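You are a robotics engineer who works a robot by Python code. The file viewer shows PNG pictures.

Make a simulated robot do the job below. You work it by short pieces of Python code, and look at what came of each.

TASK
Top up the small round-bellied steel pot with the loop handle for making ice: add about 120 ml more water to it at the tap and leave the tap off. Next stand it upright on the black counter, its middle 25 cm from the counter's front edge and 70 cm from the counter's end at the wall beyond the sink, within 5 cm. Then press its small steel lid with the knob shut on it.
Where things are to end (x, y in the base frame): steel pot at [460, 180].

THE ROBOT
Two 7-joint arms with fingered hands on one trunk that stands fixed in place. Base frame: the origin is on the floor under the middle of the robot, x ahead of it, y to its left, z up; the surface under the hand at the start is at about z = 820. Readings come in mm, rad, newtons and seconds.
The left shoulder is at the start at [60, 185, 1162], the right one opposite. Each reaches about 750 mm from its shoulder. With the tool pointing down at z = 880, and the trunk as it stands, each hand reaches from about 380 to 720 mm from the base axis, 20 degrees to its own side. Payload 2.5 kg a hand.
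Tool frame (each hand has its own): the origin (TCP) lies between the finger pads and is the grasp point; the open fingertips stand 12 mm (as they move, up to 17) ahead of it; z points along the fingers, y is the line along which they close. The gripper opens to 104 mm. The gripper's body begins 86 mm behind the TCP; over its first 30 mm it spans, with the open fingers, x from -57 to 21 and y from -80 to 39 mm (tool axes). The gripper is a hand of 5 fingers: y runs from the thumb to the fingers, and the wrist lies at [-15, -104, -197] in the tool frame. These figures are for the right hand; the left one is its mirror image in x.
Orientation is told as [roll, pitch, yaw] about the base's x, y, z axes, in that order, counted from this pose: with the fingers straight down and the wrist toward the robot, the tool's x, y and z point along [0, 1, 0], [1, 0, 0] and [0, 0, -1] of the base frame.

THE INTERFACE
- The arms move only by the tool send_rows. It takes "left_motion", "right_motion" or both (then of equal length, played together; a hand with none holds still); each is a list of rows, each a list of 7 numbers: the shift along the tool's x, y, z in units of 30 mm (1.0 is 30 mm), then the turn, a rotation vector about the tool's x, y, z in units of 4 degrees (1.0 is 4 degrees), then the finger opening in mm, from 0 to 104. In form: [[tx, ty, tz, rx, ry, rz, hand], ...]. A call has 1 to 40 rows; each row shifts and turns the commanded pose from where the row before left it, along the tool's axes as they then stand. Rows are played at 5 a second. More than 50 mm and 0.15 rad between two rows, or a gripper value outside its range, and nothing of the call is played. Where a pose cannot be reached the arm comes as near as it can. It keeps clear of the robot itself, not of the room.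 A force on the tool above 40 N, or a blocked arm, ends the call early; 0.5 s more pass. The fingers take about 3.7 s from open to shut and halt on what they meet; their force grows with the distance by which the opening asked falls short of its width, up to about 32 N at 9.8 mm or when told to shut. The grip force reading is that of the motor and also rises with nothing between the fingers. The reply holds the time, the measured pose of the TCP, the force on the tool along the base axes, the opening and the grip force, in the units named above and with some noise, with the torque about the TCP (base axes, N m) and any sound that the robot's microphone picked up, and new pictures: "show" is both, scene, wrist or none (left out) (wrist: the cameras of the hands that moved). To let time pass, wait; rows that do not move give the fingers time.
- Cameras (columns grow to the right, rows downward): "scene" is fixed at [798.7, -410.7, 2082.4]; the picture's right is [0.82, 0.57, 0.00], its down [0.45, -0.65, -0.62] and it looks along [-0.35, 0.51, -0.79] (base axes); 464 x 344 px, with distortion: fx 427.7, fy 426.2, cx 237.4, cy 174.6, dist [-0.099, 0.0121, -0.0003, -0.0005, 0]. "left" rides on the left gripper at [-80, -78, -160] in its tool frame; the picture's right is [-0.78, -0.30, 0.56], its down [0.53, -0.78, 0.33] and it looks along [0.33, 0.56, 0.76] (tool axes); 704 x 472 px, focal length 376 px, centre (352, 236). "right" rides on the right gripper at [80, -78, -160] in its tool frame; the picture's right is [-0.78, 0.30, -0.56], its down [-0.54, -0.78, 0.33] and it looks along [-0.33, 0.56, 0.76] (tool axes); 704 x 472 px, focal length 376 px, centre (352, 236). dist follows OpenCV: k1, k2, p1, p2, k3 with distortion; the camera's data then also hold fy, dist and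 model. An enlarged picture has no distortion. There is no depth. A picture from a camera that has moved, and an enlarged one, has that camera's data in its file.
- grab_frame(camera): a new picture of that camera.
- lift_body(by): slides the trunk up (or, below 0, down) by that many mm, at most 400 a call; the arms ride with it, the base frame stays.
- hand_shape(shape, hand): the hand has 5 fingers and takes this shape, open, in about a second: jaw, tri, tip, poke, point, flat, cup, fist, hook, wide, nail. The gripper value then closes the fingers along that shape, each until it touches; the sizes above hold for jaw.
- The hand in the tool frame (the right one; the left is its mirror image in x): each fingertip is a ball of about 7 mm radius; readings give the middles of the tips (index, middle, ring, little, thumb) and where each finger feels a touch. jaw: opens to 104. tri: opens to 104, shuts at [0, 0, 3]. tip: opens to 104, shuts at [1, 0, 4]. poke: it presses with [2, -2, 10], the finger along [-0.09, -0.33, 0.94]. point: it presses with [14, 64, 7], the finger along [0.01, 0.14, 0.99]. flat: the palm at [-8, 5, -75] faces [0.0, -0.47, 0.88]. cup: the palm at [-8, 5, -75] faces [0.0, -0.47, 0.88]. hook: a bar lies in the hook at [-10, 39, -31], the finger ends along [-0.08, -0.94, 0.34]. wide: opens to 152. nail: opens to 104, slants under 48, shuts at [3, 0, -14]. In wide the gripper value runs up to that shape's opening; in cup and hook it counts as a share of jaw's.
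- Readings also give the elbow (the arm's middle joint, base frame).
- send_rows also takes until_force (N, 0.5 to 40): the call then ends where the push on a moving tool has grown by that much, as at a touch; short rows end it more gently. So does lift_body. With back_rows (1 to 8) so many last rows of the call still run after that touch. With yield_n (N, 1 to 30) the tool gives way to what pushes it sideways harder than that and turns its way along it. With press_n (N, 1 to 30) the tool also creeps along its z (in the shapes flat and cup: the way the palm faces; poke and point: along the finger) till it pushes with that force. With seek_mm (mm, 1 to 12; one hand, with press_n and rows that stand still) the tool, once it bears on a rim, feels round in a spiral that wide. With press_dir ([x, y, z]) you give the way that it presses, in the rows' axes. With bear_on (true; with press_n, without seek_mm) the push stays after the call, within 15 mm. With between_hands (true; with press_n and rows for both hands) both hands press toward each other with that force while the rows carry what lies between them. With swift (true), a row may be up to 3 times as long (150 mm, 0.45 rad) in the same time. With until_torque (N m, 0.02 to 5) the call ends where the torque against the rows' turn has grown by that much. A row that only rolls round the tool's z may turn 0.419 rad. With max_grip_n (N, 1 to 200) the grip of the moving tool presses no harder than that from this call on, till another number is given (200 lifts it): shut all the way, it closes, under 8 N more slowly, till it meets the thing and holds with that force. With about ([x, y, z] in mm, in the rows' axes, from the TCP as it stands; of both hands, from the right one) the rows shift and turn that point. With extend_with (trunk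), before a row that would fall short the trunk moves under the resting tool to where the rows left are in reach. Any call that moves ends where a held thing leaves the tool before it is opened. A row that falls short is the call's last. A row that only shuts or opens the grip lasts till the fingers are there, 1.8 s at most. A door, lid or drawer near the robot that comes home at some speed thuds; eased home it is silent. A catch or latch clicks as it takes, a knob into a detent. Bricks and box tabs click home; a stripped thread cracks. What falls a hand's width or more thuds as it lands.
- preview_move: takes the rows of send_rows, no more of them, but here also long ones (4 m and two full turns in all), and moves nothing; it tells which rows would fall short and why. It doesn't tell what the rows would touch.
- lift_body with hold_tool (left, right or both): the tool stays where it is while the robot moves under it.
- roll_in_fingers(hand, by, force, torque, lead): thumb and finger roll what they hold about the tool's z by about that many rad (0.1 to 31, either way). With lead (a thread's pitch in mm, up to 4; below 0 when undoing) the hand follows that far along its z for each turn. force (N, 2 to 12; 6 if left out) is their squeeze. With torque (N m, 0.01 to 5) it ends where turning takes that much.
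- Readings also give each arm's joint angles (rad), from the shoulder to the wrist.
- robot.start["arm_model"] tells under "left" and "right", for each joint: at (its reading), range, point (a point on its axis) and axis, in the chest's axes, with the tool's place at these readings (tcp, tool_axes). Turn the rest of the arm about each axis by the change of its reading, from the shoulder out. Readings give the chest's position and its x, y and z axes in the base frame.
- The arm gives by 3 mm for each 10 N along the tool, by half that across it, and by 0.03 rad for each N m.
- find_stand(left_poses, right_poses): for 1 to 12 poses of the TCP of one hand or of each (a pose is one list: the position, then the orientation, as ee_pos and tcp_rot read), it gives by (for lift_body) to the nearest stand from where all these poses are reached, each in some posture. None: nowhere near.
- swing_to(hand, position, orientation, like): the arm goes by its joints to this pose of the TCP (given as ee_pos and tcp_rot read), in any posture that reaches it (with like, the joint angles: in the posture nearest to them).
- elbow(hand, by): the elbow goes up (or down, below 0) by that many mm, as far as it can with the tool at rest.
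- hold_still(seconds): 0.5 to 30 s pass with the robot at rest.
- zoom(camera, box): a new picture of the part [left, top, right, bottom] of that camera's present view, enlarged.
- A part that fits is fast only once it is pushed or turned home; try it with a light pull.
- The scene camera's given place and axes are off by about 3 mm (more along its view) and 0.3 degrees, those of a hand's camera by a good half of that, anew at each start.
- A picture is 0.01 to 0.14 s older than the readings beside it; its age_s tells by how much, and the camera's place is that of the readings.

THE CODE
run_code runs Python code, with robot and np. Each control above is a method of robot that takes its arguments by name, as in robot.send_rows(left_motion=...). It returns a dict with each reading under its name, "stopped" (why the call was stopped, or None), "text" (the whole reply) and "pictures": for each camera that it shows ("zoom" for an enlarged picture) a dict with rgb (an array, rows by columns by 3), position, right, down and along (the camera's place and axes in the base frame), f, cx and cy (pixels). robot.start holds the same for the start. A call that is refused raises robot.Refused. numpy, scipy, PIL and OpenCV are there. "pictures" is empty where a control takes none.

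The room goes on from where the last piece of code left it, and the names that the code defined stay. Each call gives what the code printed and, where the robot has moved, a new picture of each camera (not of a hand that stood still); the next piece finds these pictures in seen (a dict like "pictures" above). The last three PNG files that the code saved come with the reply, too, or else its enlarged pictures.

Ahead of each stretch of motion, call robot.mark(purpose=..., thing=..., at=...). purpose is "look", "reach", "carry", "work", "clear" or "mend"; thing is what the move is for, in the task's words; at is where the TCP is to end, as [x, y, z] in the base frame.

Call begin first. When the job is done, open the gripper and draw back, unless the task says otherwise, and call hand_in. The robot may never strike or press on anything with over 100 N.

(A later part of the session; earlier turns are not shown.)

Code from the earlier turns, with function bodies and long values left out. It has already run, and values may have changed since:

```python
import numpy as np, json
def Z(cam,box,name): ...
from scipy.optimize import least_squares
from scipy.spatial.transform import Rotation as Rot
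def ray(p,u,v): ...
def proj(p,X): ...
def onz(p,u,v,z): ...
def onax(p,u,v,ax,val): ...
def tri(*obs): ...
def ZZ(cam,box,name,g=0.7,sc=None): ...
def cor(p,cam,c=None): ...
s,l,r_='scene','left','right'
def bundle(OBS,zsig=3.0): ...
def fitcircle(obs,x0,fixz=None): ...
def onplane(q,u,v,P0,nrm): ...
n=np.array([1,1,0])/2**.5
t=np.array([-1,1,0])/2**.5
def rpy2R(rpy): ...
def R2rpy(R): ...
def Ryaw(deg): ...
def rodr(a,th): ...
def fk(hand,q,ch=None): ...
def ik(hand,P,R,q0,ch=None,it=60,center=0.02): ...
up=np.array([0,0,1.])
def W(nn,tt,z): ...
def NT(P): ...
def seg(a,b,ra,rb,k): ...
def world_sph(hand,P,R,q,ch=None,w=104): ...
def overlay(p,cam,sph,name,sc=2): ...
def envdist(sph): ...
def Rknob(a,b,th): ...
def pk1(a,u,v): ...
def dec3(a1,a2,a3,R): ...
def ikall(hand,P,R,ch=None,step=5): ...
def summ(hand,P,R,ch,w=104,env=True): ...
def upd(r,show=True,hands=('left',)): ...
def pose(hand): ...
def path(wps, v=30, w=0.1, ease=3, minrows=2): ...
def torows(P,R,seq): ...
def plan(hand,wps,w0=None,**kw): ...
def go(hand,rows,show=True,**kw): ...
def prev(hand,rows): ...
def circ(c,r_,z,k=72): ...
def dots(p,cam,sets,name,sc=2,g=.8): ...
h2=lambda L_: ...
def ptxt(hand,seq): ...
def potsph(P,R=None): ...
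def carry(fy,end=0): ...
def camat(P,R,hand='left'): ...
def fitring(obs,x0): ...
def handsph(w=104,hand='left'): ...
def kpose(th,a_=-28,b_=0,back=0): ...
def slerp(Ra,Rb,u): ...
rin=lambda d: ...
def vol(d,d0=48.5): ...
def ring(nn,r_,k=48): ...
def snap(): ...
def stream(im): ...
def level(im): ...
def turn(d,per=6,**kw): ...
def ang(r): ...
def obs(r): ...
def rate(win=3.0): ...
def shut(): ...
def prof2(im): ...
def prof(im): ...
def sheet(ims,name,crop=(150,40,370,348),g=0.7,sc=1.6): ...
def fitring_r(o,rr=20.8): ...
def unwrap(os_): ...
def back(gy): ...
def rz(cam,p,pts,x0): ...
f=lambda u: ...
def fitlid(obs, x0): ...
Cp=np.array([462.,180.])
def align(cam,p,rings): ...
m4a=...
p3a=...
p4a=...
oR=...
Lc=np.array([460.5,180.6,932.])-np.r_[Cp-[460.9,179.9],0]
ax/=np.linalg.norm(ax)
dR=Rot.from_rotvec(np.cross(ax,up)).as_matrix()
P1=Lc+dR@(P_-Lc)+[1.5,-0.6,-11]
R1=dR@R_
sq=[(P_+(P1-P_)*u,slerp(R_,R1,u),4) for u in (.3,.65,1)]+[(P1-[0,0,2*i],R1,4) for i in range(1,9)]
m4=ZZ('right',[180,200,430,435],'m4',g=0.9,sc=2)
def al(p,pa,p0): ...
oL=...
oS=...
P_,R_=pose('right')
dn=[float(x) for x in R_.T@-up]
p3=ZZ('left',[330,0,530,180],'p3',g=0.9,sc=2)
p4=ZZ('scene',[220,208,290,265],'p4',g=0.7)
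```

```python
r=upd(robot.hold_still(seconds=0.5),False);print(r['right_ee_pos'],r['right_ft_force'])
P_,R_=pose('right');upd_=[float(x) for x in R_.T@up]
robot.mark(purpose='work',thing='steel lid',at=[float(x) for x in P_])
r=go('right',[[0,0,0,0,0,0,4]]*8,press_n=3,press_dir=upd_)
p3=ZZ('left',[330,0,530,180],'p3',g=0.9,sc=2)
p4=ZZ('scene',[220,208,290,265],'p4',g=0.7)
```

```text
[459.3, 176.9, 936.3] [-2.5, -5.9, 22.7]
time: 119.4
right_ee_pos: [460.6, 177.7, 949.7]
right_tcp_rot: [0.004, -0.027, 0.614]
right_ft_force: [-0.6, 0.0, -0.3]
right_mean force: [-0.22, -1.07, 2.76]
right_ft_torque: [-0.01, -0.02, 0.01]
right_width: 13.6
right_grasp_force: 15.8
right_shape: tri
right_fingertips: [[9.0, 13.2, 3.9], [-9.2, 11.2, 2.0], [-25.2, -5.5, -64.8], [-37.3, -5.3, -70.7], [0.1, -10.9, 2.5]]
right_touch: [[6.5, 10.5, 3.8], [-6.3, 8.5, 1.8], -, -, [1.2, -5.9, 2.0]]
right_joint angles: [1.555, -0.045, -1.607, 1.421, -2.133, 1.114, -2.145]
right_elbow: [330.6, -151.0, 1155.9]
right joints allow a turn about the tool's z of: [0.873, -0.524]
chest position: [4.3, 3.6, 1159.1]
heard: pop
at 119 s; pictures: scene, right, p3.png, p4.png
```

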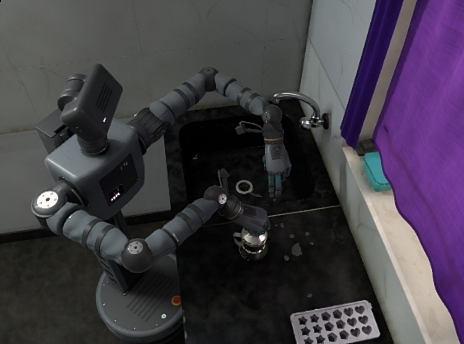

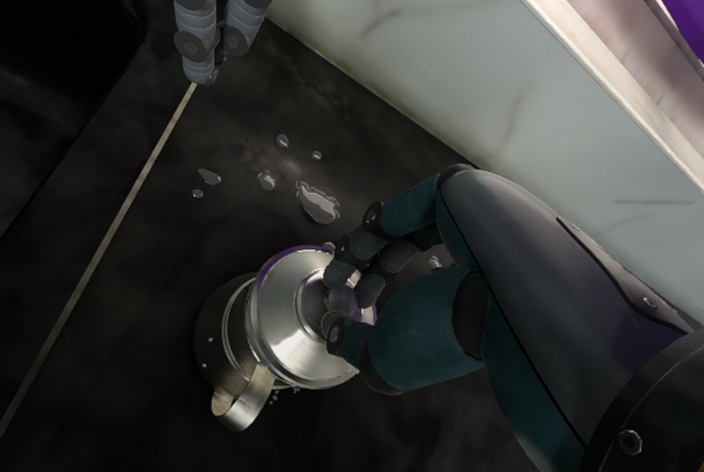

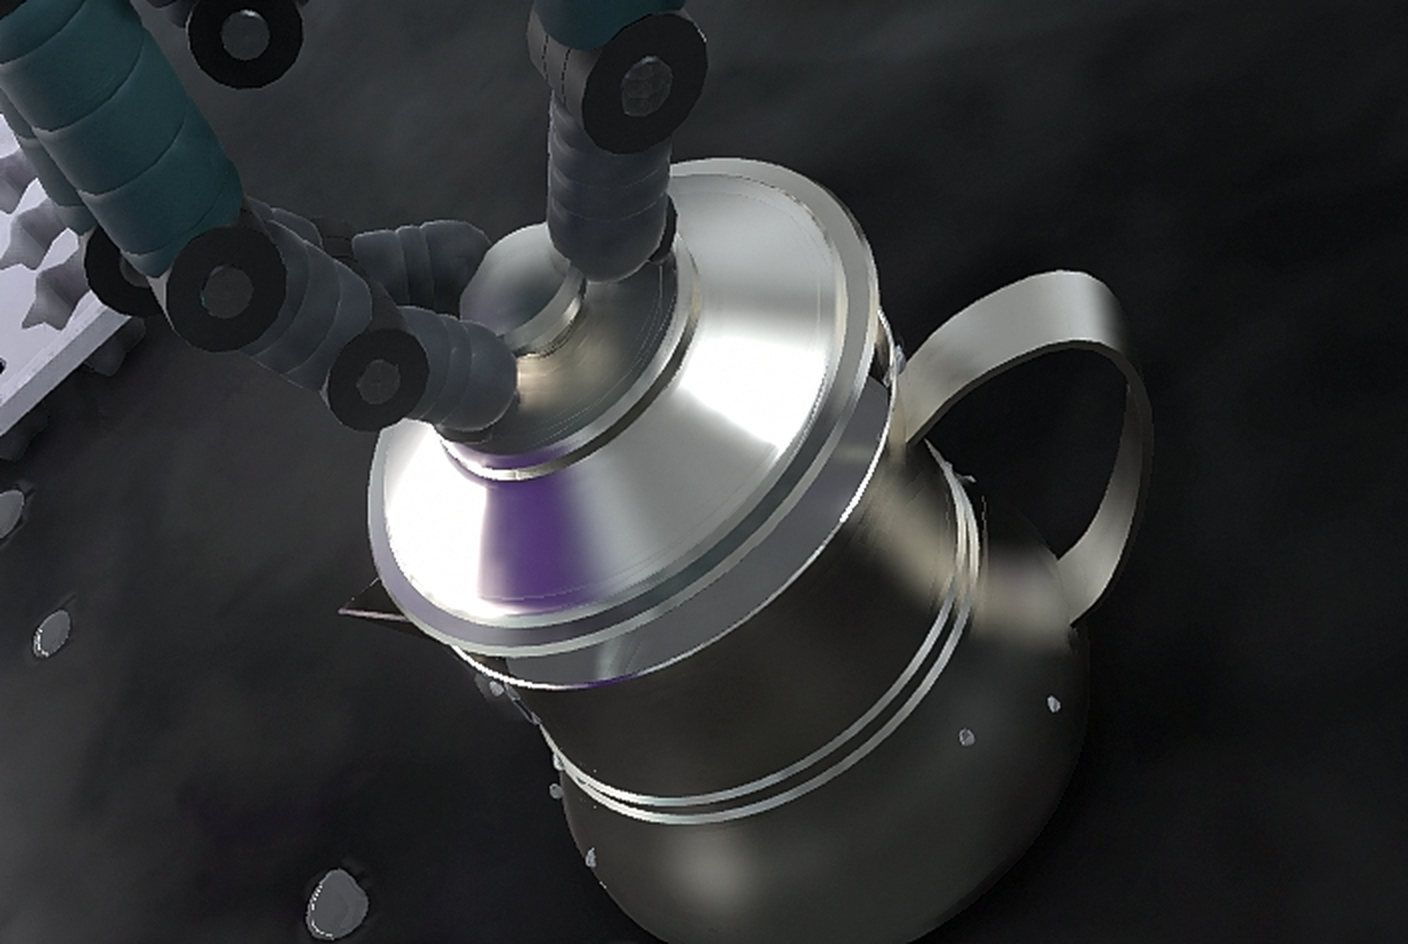

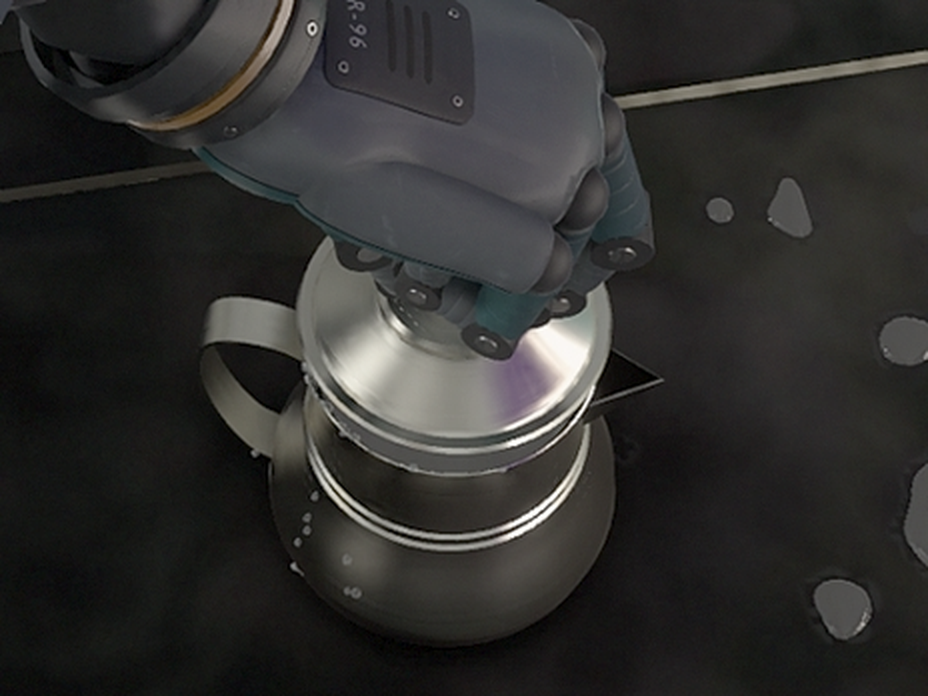

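```python
p3a=align(l,p3,[(h2([(455,650),(490,675),(560,688),(640,675),(720,636),(800,567),(858,492),(893,402),(884,315)]),38.8,908.4)])
p4a=align(s,p4,[(h2([(590,398),(564,438),(524,463),(463,475),(393,463),(368,452)]),38.6,908.4),(h2([(315,468),(348,512),(403,540),(453,547),(513,537),(563,503),(586,455)]),38.1,867.2)])
oL=[(l,p3a,h2([(383,430),(368,505),(386,585),(440,635),(505,647),(595,628),(700,570),(798,473),(853,378),(871,285),(845,208),(795,169),(735,158),(675,166)]),40.4,0),(l,p3a,h2([(461,300),(486,255),(541,224),(570,268),(546,308),(506,335)]),8.7,26.1)]
oS=[(s,p4a,h2([(330,238),(303,278),(297,320),(317,380),(375,428),(455,445),(535,427),(595,370),(612,310)]),40.4,0)]
fl=fitlid(oL+oS,[462,180,923]);print(fl)
off=np.clip(Cp-fl[0][:2],-2,2)
P_,R_=pose('right');dn=[float(x) for x in R_.T@-up]
if np.abs(fl[1]).max()<3:
    robot.mark(purpose='work',thing='steel lid',at=[float(P_[0]),float(P_[1]),936.])
    sq=[(P_+np.r_[off*min(1,i/2),-2.5*i],R_,4) for i in range(1,9)]
    r=go('right',torows(P_,R_,sq),until_force=4)
    if r['right_ee_pos'][2]<940.5:
        r=go('right',[[0,0,0,0,0,0,4]]*10,press_n=28,press_dir=dn)
p3=ZZ('left',[330,0,530,180],'p3',g=0.9,sc=2)
p4=ZZ('scene',[220,208,290,265],'p4',g=0.7)
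```

```text
left pot [462.7 179.3] 0.2
scene pot [462.9 182.2] 0.43
(array([461.2, 180.7, 923.1]), array([0.4, 1.2]), np.float64(0.67))
time: 121.3
right_ee_pos: [460.0, 177.0, 939.0]
right_tcp_rot: [0.004, -0.027, 0.614]
right_ft_force: [-1.1, -1.4, 1.6]
right_ft_torque: [0.02, 0.03, 0.01]
right_width: 13.6
right_grasp_force: 16.1
right_shape: tri
right_fingertips: [[8.9, 12.2, 3.2], [-9.2, 11.2, 2.0], [-25.2, -5.5, -64.8], [-37.3, -5.3, -70.7], [0.1, -10.9, 2.5]]
right_touch: [[6.9, 9.6, 4.5], [-5.8, 7.3, 2.4], -, -, [1.2, -6.1, 2.2]]
right_joint angles: [1.534, -0.049, -1.627, 1.41, -2.152, 1.093, -2.138]
right_elbow: [328.3, -153.9, 1151.5]
right joints allow a turn about the tool's z of: [0.873, -0.524]
chest position: [4.0, 3.2, 1159.1]
stopped in row 7 (right hand): the force on the tool changed by as much as was asked; the commanded pose now lies on the row's line, as far along as the tool got
time: 123.5
right_ee_pos: [460.0, 177.1, 935.9]
right_tcp_rot: [0.007, -0.028, 0.614]
right_ft_force: [-4.3, -6.4, 26.8]
right_mean force: [-3.57, -5.63, 23.08]
right_ft_torque: [-0.17, 0.35, 0.01]
right_width: 15.1
right_grasp_force: 16.0
right_shape: tri
right_fingertips: [[9.1, 12.9, 3.3], [-9.2, 11.2, 2.0], [-25.2, -5.5, -64.8], [-37.3, -5.3, -70.7], [0.4, -11.4, 2.8]]
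right_touch: [[6.5, 10.6, 2.9], [-6.5, 7.7, 1.4], -, -, [2.4, -11.0, 7.1]]
right_joint angles: [1.525, -0.058, -1.63, 1.386, -2.154, 1.077, -2.149]
right_elbow: [326.4, -150.2, 1147.0]
right joints allow a turn about the tool's z of: [0.698, -0.524]
chest position: [-0.1, -0.9, 1160.3]
heard: snap
at 124 s; pictures: scene, right, p3.png, p4.png
```

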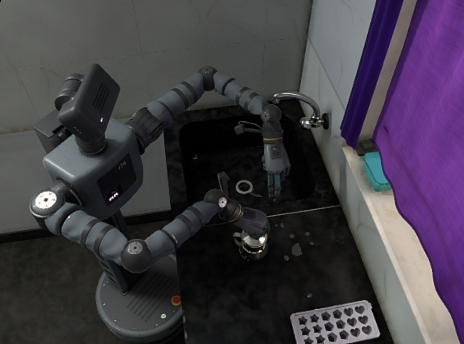

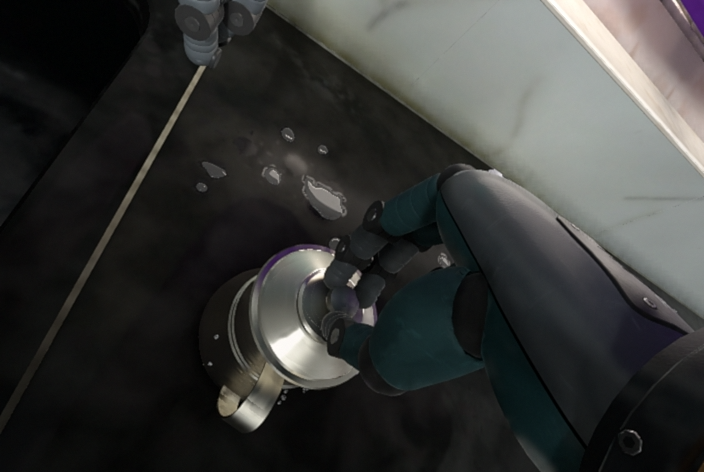

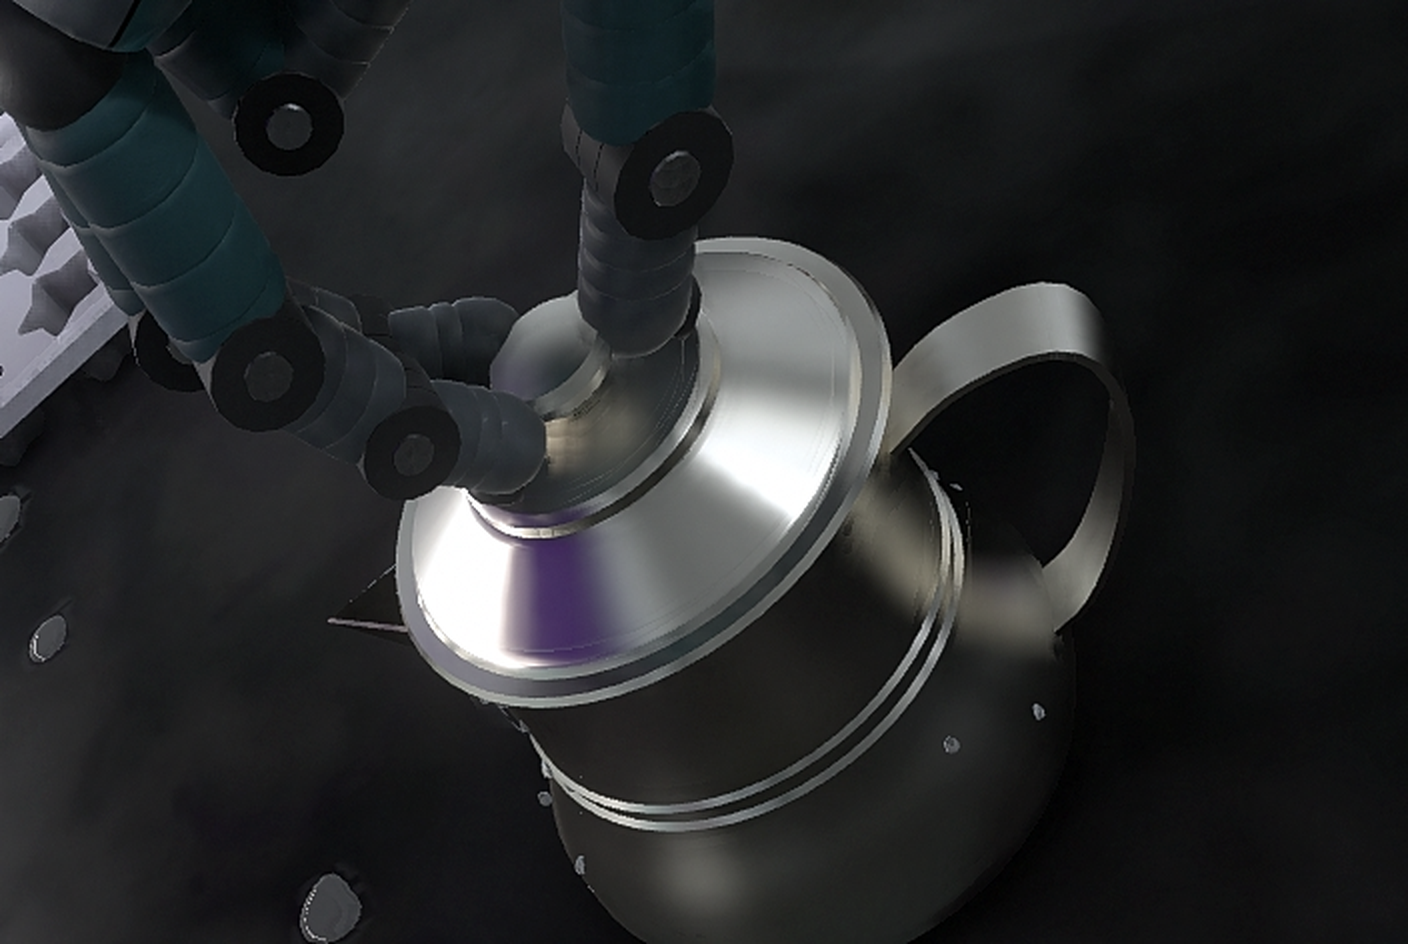

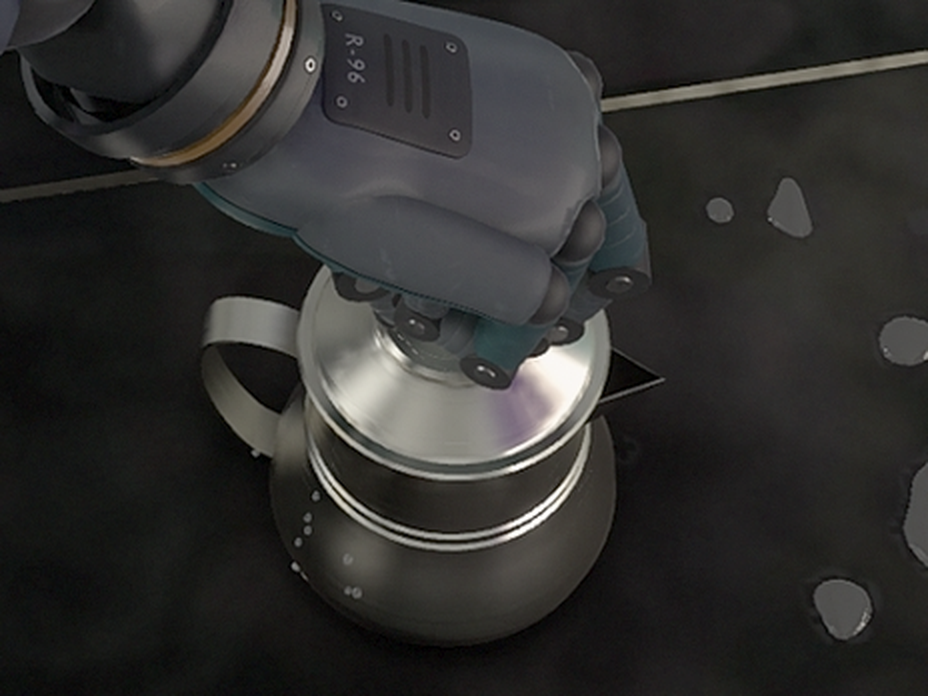

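```python
P_,R_=pose('right');u_=R_.T@up
robot.mark(purpose='work',thing='steel lid',at=[float(x) for x in P_])
Fz=27.;tot=0
for it in range(10):
    step=float(np.clip((Fz+1.5)/3.3,0.35,7.5));k=int(np.ceil(step/2.5))
    r=go('right',[[float(x) for x in u_*step/k/30]+[0,0,0,4]]*k+[[0,0,0,0,0,0,4]]*3,show=False);tot+=step
    Fm=r.get('right_mean force',r['right_ft_force']);Fz=Fm[2]
    print(round(tot,1),r['right_ee_pos'],Fm,r['right_ft_force'],r['right_ft_torque'],r.get('heard'))
    if Fz<-1.1 or r.get('heard') or r['right_ee_pos'][2]>939: break
p4=ZZ('scene',[220,208,290,265],'p4',g=0.7)
```

```text
7.5 [460.5, 179.7, 935.9] [-2.12, -1.99, 13.74] [-2.2, -2.0, 13.7] [-0.08, 0.15, 0.01] None
12.1 [460.2, 179.5, 936.0] [0.84, -0.67, 6.27] [-0.4, -0.2, 6.8] [-0.03, 0.06, 0.0] None
14.5 [460.2, 179.4, 936.3] [0.76, -0.63, 1.74] [0.5, -0.9, 0.9] [0.02, 0.02, -0.02] None
15.5 [461.2, 176.6, 937.4] [0.89, 0.58, 1.54] [1.0, 0.8, 1.4] [0.0, 0.01, 0.04] None
16.4 [461.2, 176.6, 937.6] [0.91, 0.7, 0.09] [0.7, 0.2, -1.3] [0.06, -0.02, 0.0] None
16.9 [461.1, 176.6, 937.7] [1.06, 0.36, -0.34] [0.6, 0.3, 0.0] [0.02, 0.0, 0.01] None
17.2 [460.2, 178.3, 937.8] [0.45, -0.4, -1.4] [0.5, 0.2, 0.5] [-0.02, 0.0, 0.0] pop
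at 131 s; pictures: scene, p4.png
```

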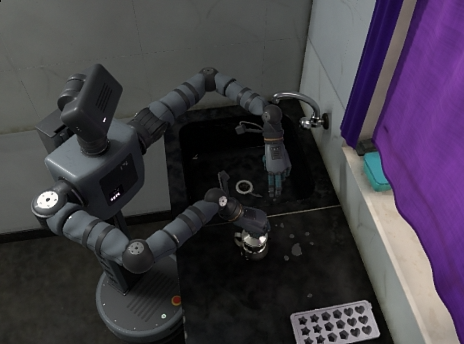

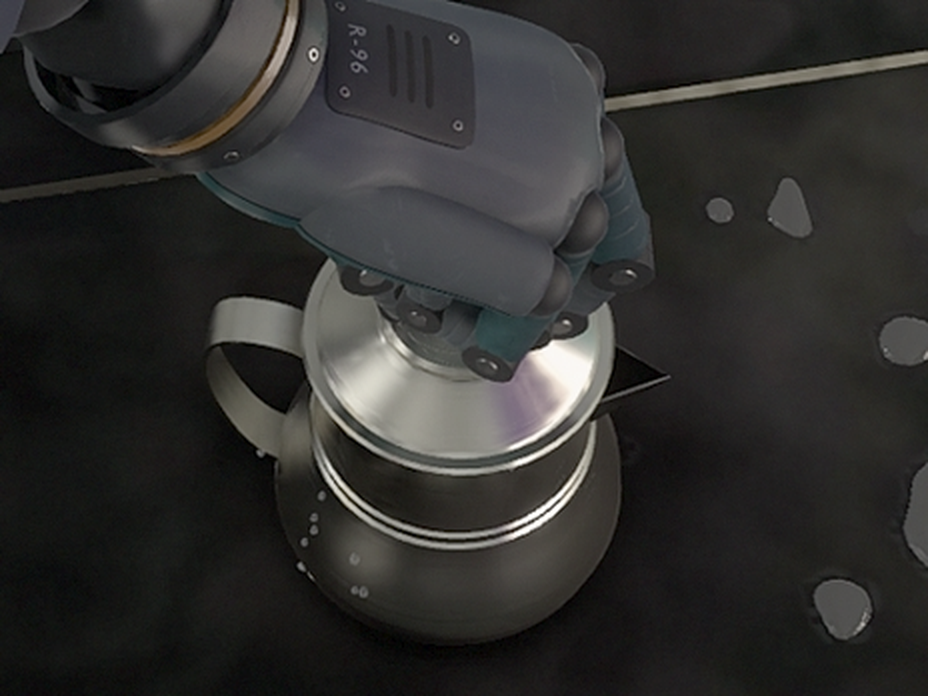

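```python
p4_loose=p4;p3_loose=ZZ('left',[330,0,530,180],'p3l',g=0.9,sc=2)
P_,R_=pose('right');u_=R_.T@up;dn=[float(x) for x in -u_]
robot.mark(purpose='mend',thing='steel lid',at=[float(P_[0]),float(P_[1]),948.])
r=go('right',[[float(x) for x in u_*d/30]+[0,0,0,4] for d in (2.5,5,3.5)],show=False);print(r['right_ee_pos'],r['right_ft_force'],r.get('heard'),r['stopped'])
robot.mark(purpose='work',thing='steel lid',at=[float(P_[0]),float(P_[1]),936.])
r=go('right',[[float(x) for x in -u_*2.5/30]+[0,0,0,4]]*7,until_force=4,show=False);print(r['right_ee_pos'],r['right_ft_force'],r.get('heard'),r['stopped'])
if r['right_ee_pos'][2]<940.5:
    r=go('right',[[0,0,0,0,0,0,4]]*11,press_n=30,press_dir=dn)
p3=ZZ('left',[330,0,530,180],'p3',g=0.9,sc=2)
p4=ZZ('scene',[220,208,290,265],'p4',g=0.7)
```

```text
[459.5, 179.3, 948.4] [0.5, -0.7, 0.4] None None
[460.0, 178.7, 938.0] [1.4, 0.3, 0.3] None stopped in row 7 (right hand): the force on the tool changed by as much as was asked; the commanded pose now lies on the row's line, as far along as the tool got
time: 135.8
right_ee_pos: [460.0, 178.4, 935.4]
right_tcp_rot: [0.01, -0.038, 0.613]
right_ft_force: [-1.0, -4.7, 29.7]
right_mean force: [-1.0, -4.5, 24.96]
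right_ft_torque: [-0.07, 0.26, 0.0]
right_width: 15.8
right_grasp_force: 15.9
right_shape: tri
right_fingertips: [[8.5, 13.7, 3.2], [-9.8, 11.6, 2.4], [-25.2, -5.5, -64.8], [-37.3, -5.3, -70.7], [0.0, -11.2, 1.5]]
right_touch: [[6.0, 12.1, 6.0], [-5.5, 9.4, 1.9], -, -, [1.6, -10.8, 7.4]]
right_joint angles: [1.527, -0.054, -1.639, 1.396, -2.162, 1.068, -2.135]
right_elbow: [328.6, -149.5, 1149.5]
right joints allow a turn about the tool's z of: [0.698, -0.524]
chest position: [1.4, 0.4, 1160.7]
heard: snap
at 136 s; pictures: scene, right, p3l.png, p3.png, p4.png
```

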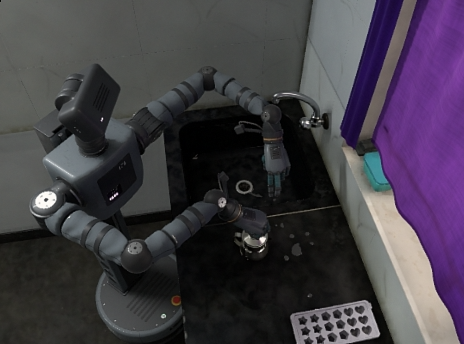

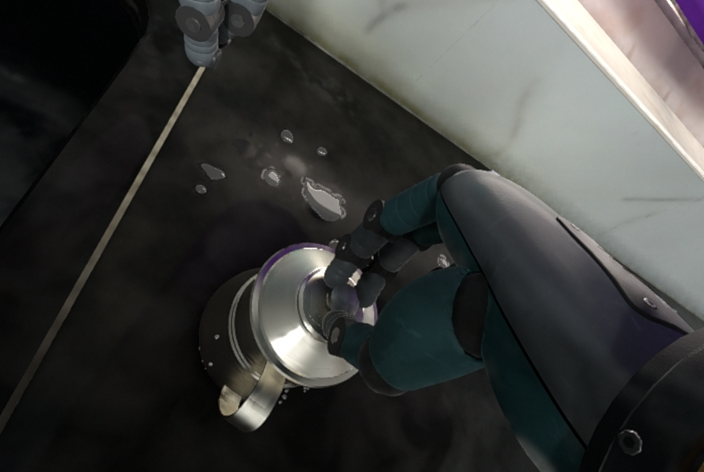

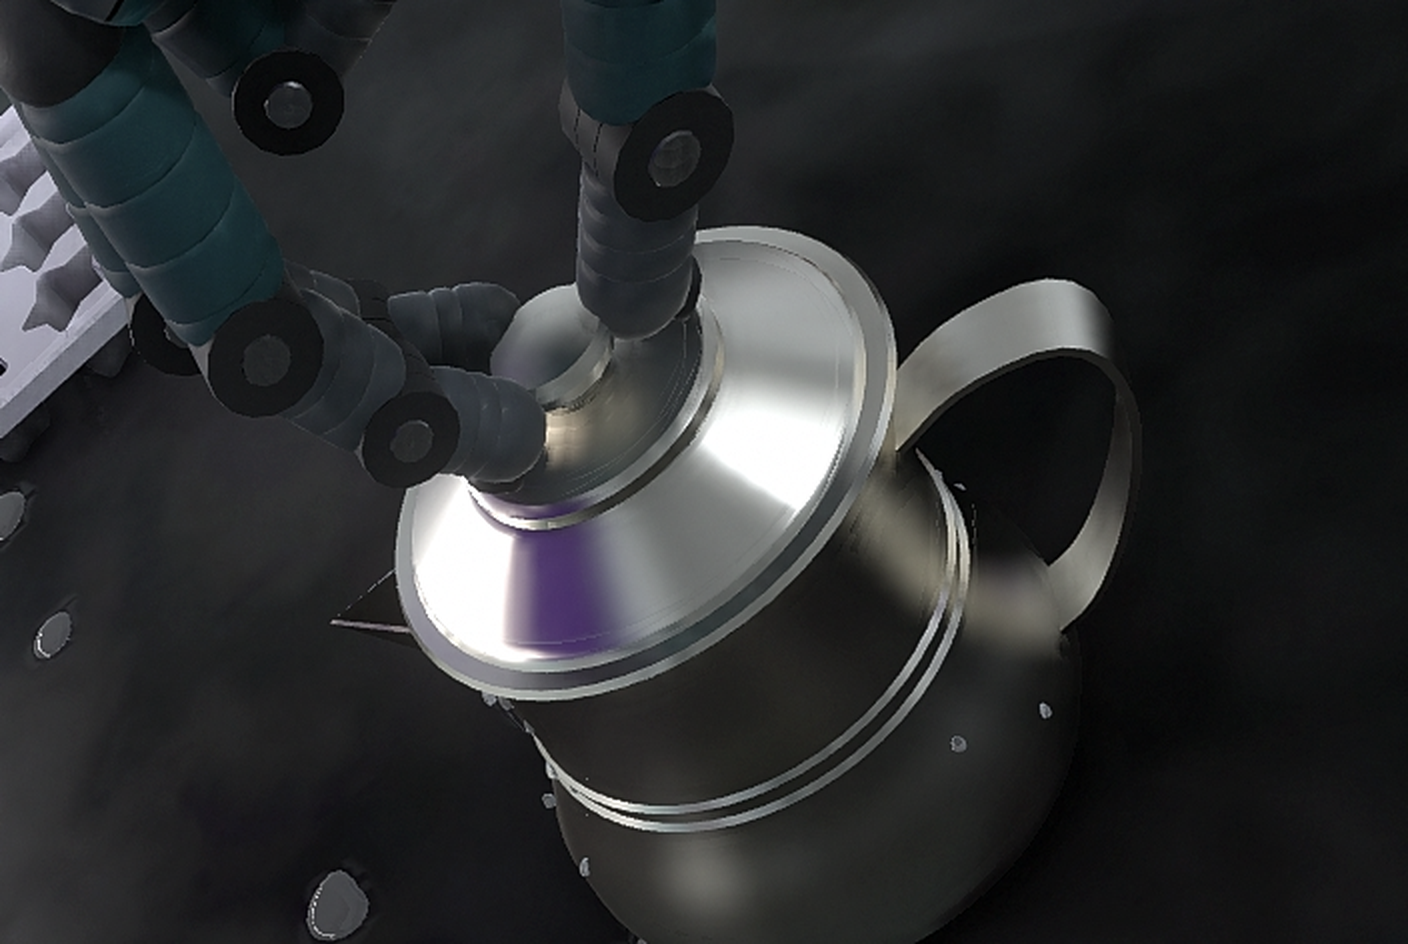

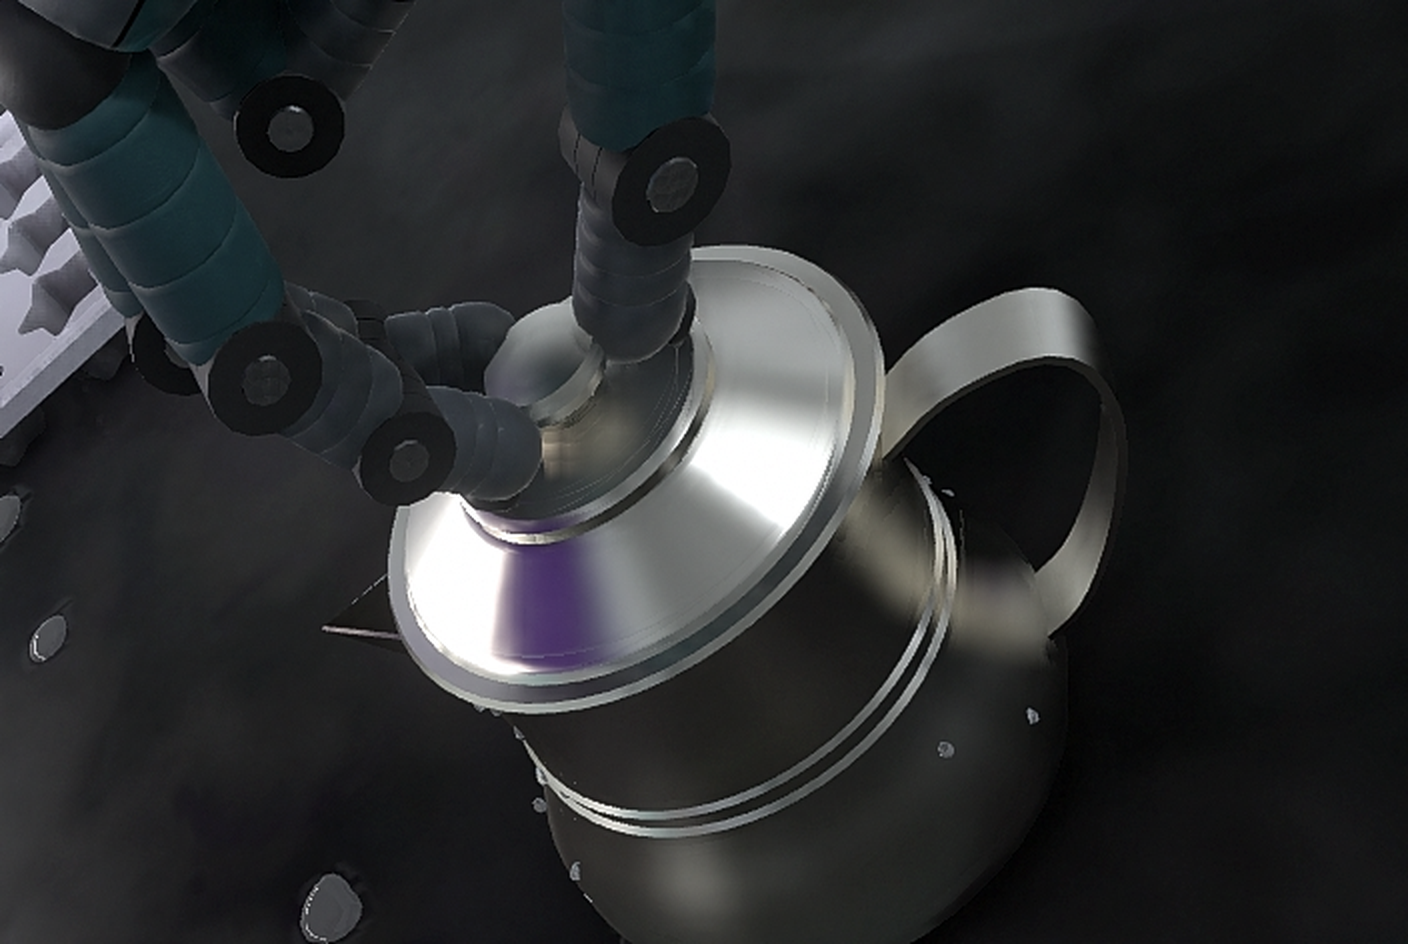

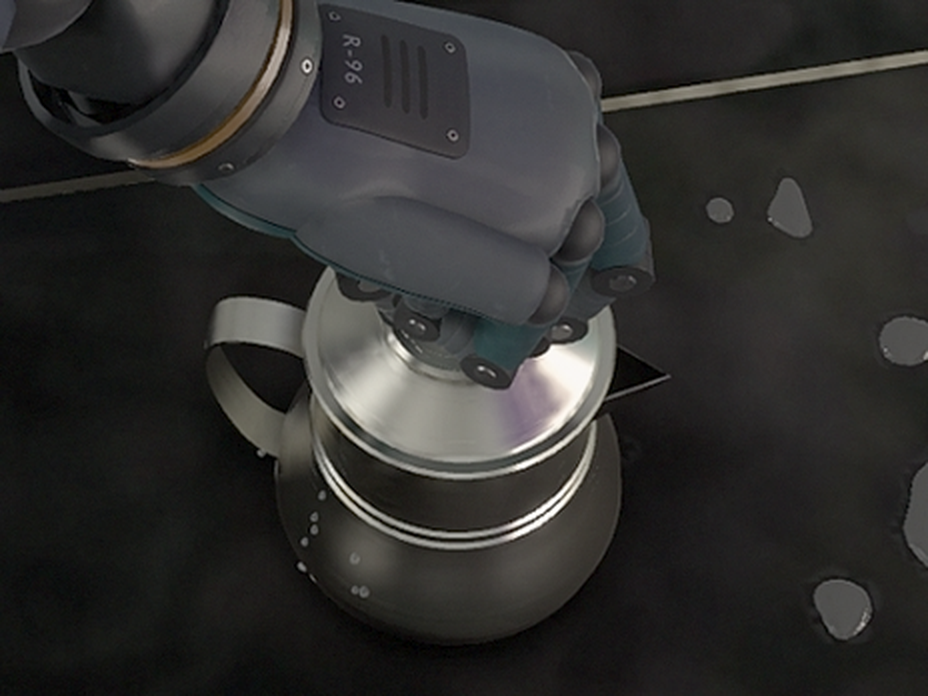

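```python
p4_home=p4
P_,R_=pose('right');u_=R_.T@up
Pend=np.array([425,60,1030.])
robot.mark(purpose='clear',thing='steel lid',at=[float(x) for x in Pend])
row=lambda d,w:[float(x) for x in u_*d/30]+[0,0,0,w]
r=go('right',[row(3,4),row(3,4),row(3,4),row(2,4),row(1,4),row(0.5,20),row(2.5,32)],show=False)
print(r['right_ee_pos'],r['right_ft_force'],r['right_width'],r.get('right_touch'),r.get('heard'),r['stopped'])
if r['right_width']>26 and not r.get('heard'):
    rows,sG=plan('right',[(P_+[0,0,28],R_,45),(P_+[-12,-35,70],Ryaw(32),70),(Pend,Ryaw(25),100)],w0=32,v=18,ease=3)
    r=go('right',rows)
p3=ZZ('left',[330,0,530,180],'p3',g=0.9,sc=2)
p4=ZZ('scene',[220,208,290,265],'p4',g=0.7)
for nm,p in (('loose',p4_loose),('pressed',p4_home),('now',p4)):
    print(nm,p['rgb'][228:246,225:235].mean((1,2)).round())
```

```text
[459.7, 177.6, 936.9] [0.9, -1.5, 1.9] 35.1 [None, [-8.5, 20.9, 11.1], None, None, None] None None
time: 141.0
right_ee_pos: [425.0, 58.9, 1029.1]
right_tcp_rot: [0.003, -0.004, 0.439]
right_ft_force: [-0.5, -0.8, -0.9]
right_ft_torque: [0.02, 0.03, 0.01]
right_width: 95.6
right_grasp_force: 0.1
right_shape: tri
right_fingertips: [[9.0, 56.0, 3.7], [-8.5, 56.3, 4.5], [-25.5, -6.8, -55.3], [-36.7, -8.8, -62.2], [0.4, -58.4, 2.3]]
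right_joint angles: [1.669, 0.335, -1.428, 1.92, -2.021, 1.433, -1.976]
right_elbow: [321.5, -257.0, 1188.0]
right joints allow a turn about the tool's z of: [1.745, -0.698]
chest position: [4.2, 2.1, 1162.5]
loose [134.  76.  36.  46.  47.  31.  96. 150. 143.  78.  18.  27.  28.  27.  25.  24.  23.  22.]
pressed [118. 130. 126.  67.  40.  47.  48.  40.  68. 147. 138.  67.  18.  22.  23.  23.  23.  23.]
now [114. 126. 125.  94.  66.  71.  73.  68.  81. 130. 139.  92.  28.  20.  27.  24.  24.  23.]
at 141 s; pictures: scene, right, p3.png, p4.png
```

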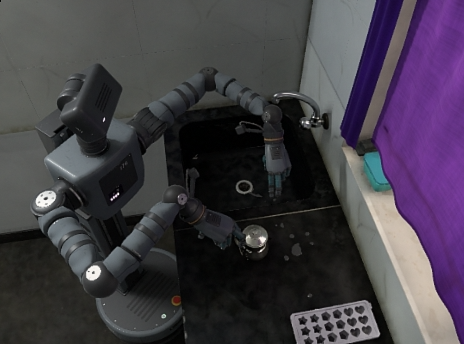

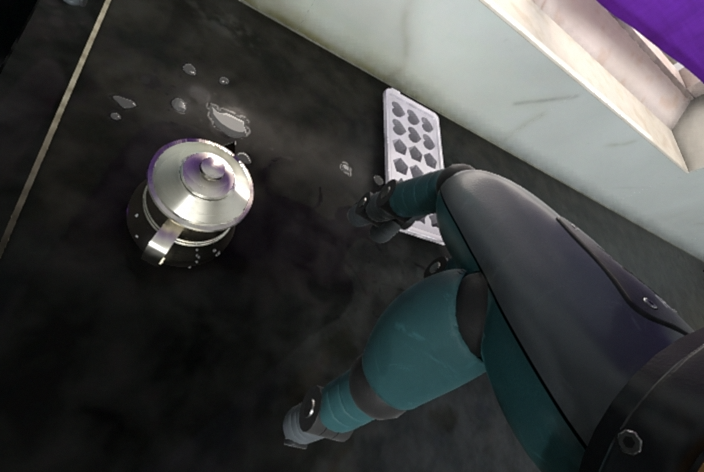

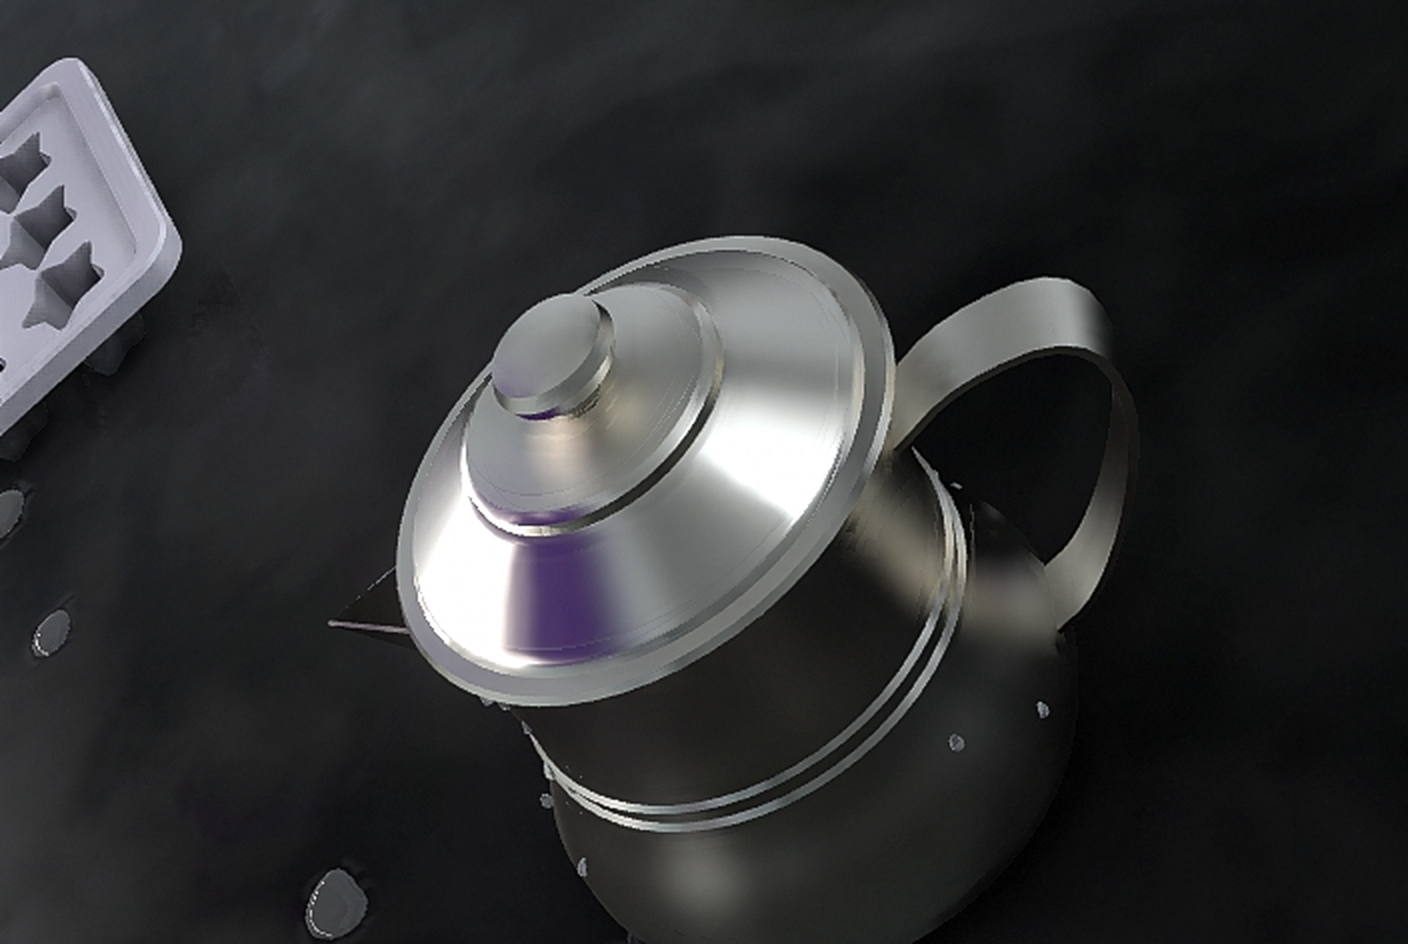

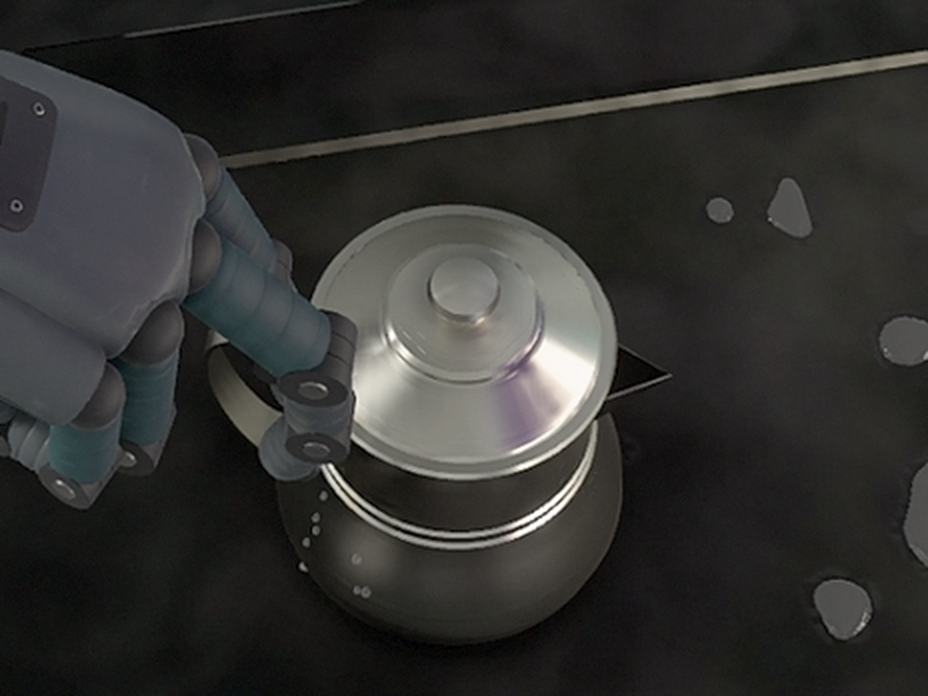

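```python
r=upd(robot.hold_still(seconds=2.0),False);print(r.get('heard'))
p5=ZZ('scene',[220,208,290,265],'p4',g=0.7);print(p5['rgb'][228:246,225:235].mean((1,2)).round())
Pf=onz(cor(p5,s),464/2,287/2,936.2);print(Pf,'from front',Pf@n-203,'from end',500-Pf@t)
b3=ZZ('scene',[200,80,360,205],'b3',g=0.6)
```

```text
None
[114. 126. 125.  94.  66.  71.  73.  68.  81. 130. 138.  91.  28.  20.  26.  24.  24.  23.]
[464.101 183.45  936.2  ] from front 254.88827277778512 from end 698.4502674613691
at 143 s; pictures: scene, p4.png, b3.png
```

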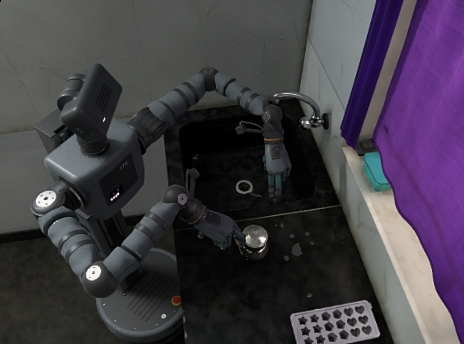

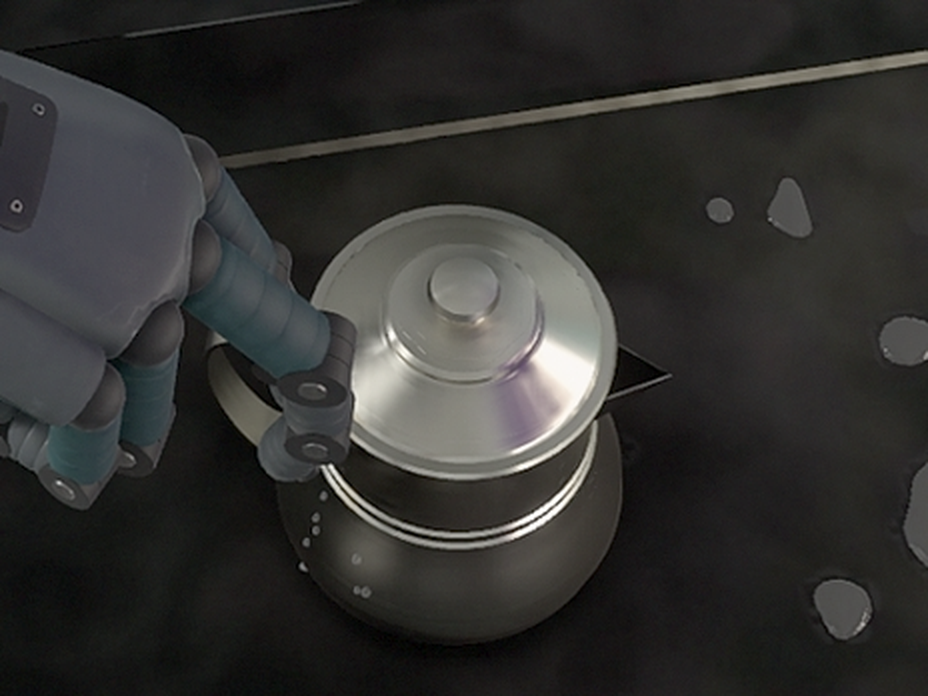

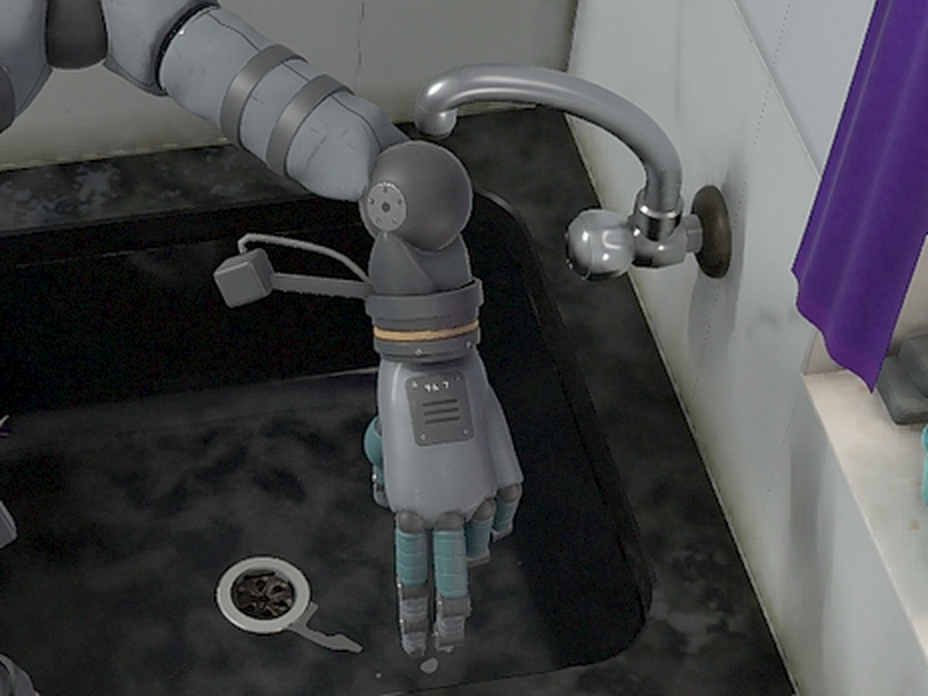

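Request:
hand_in()

```text
Handed in.
```

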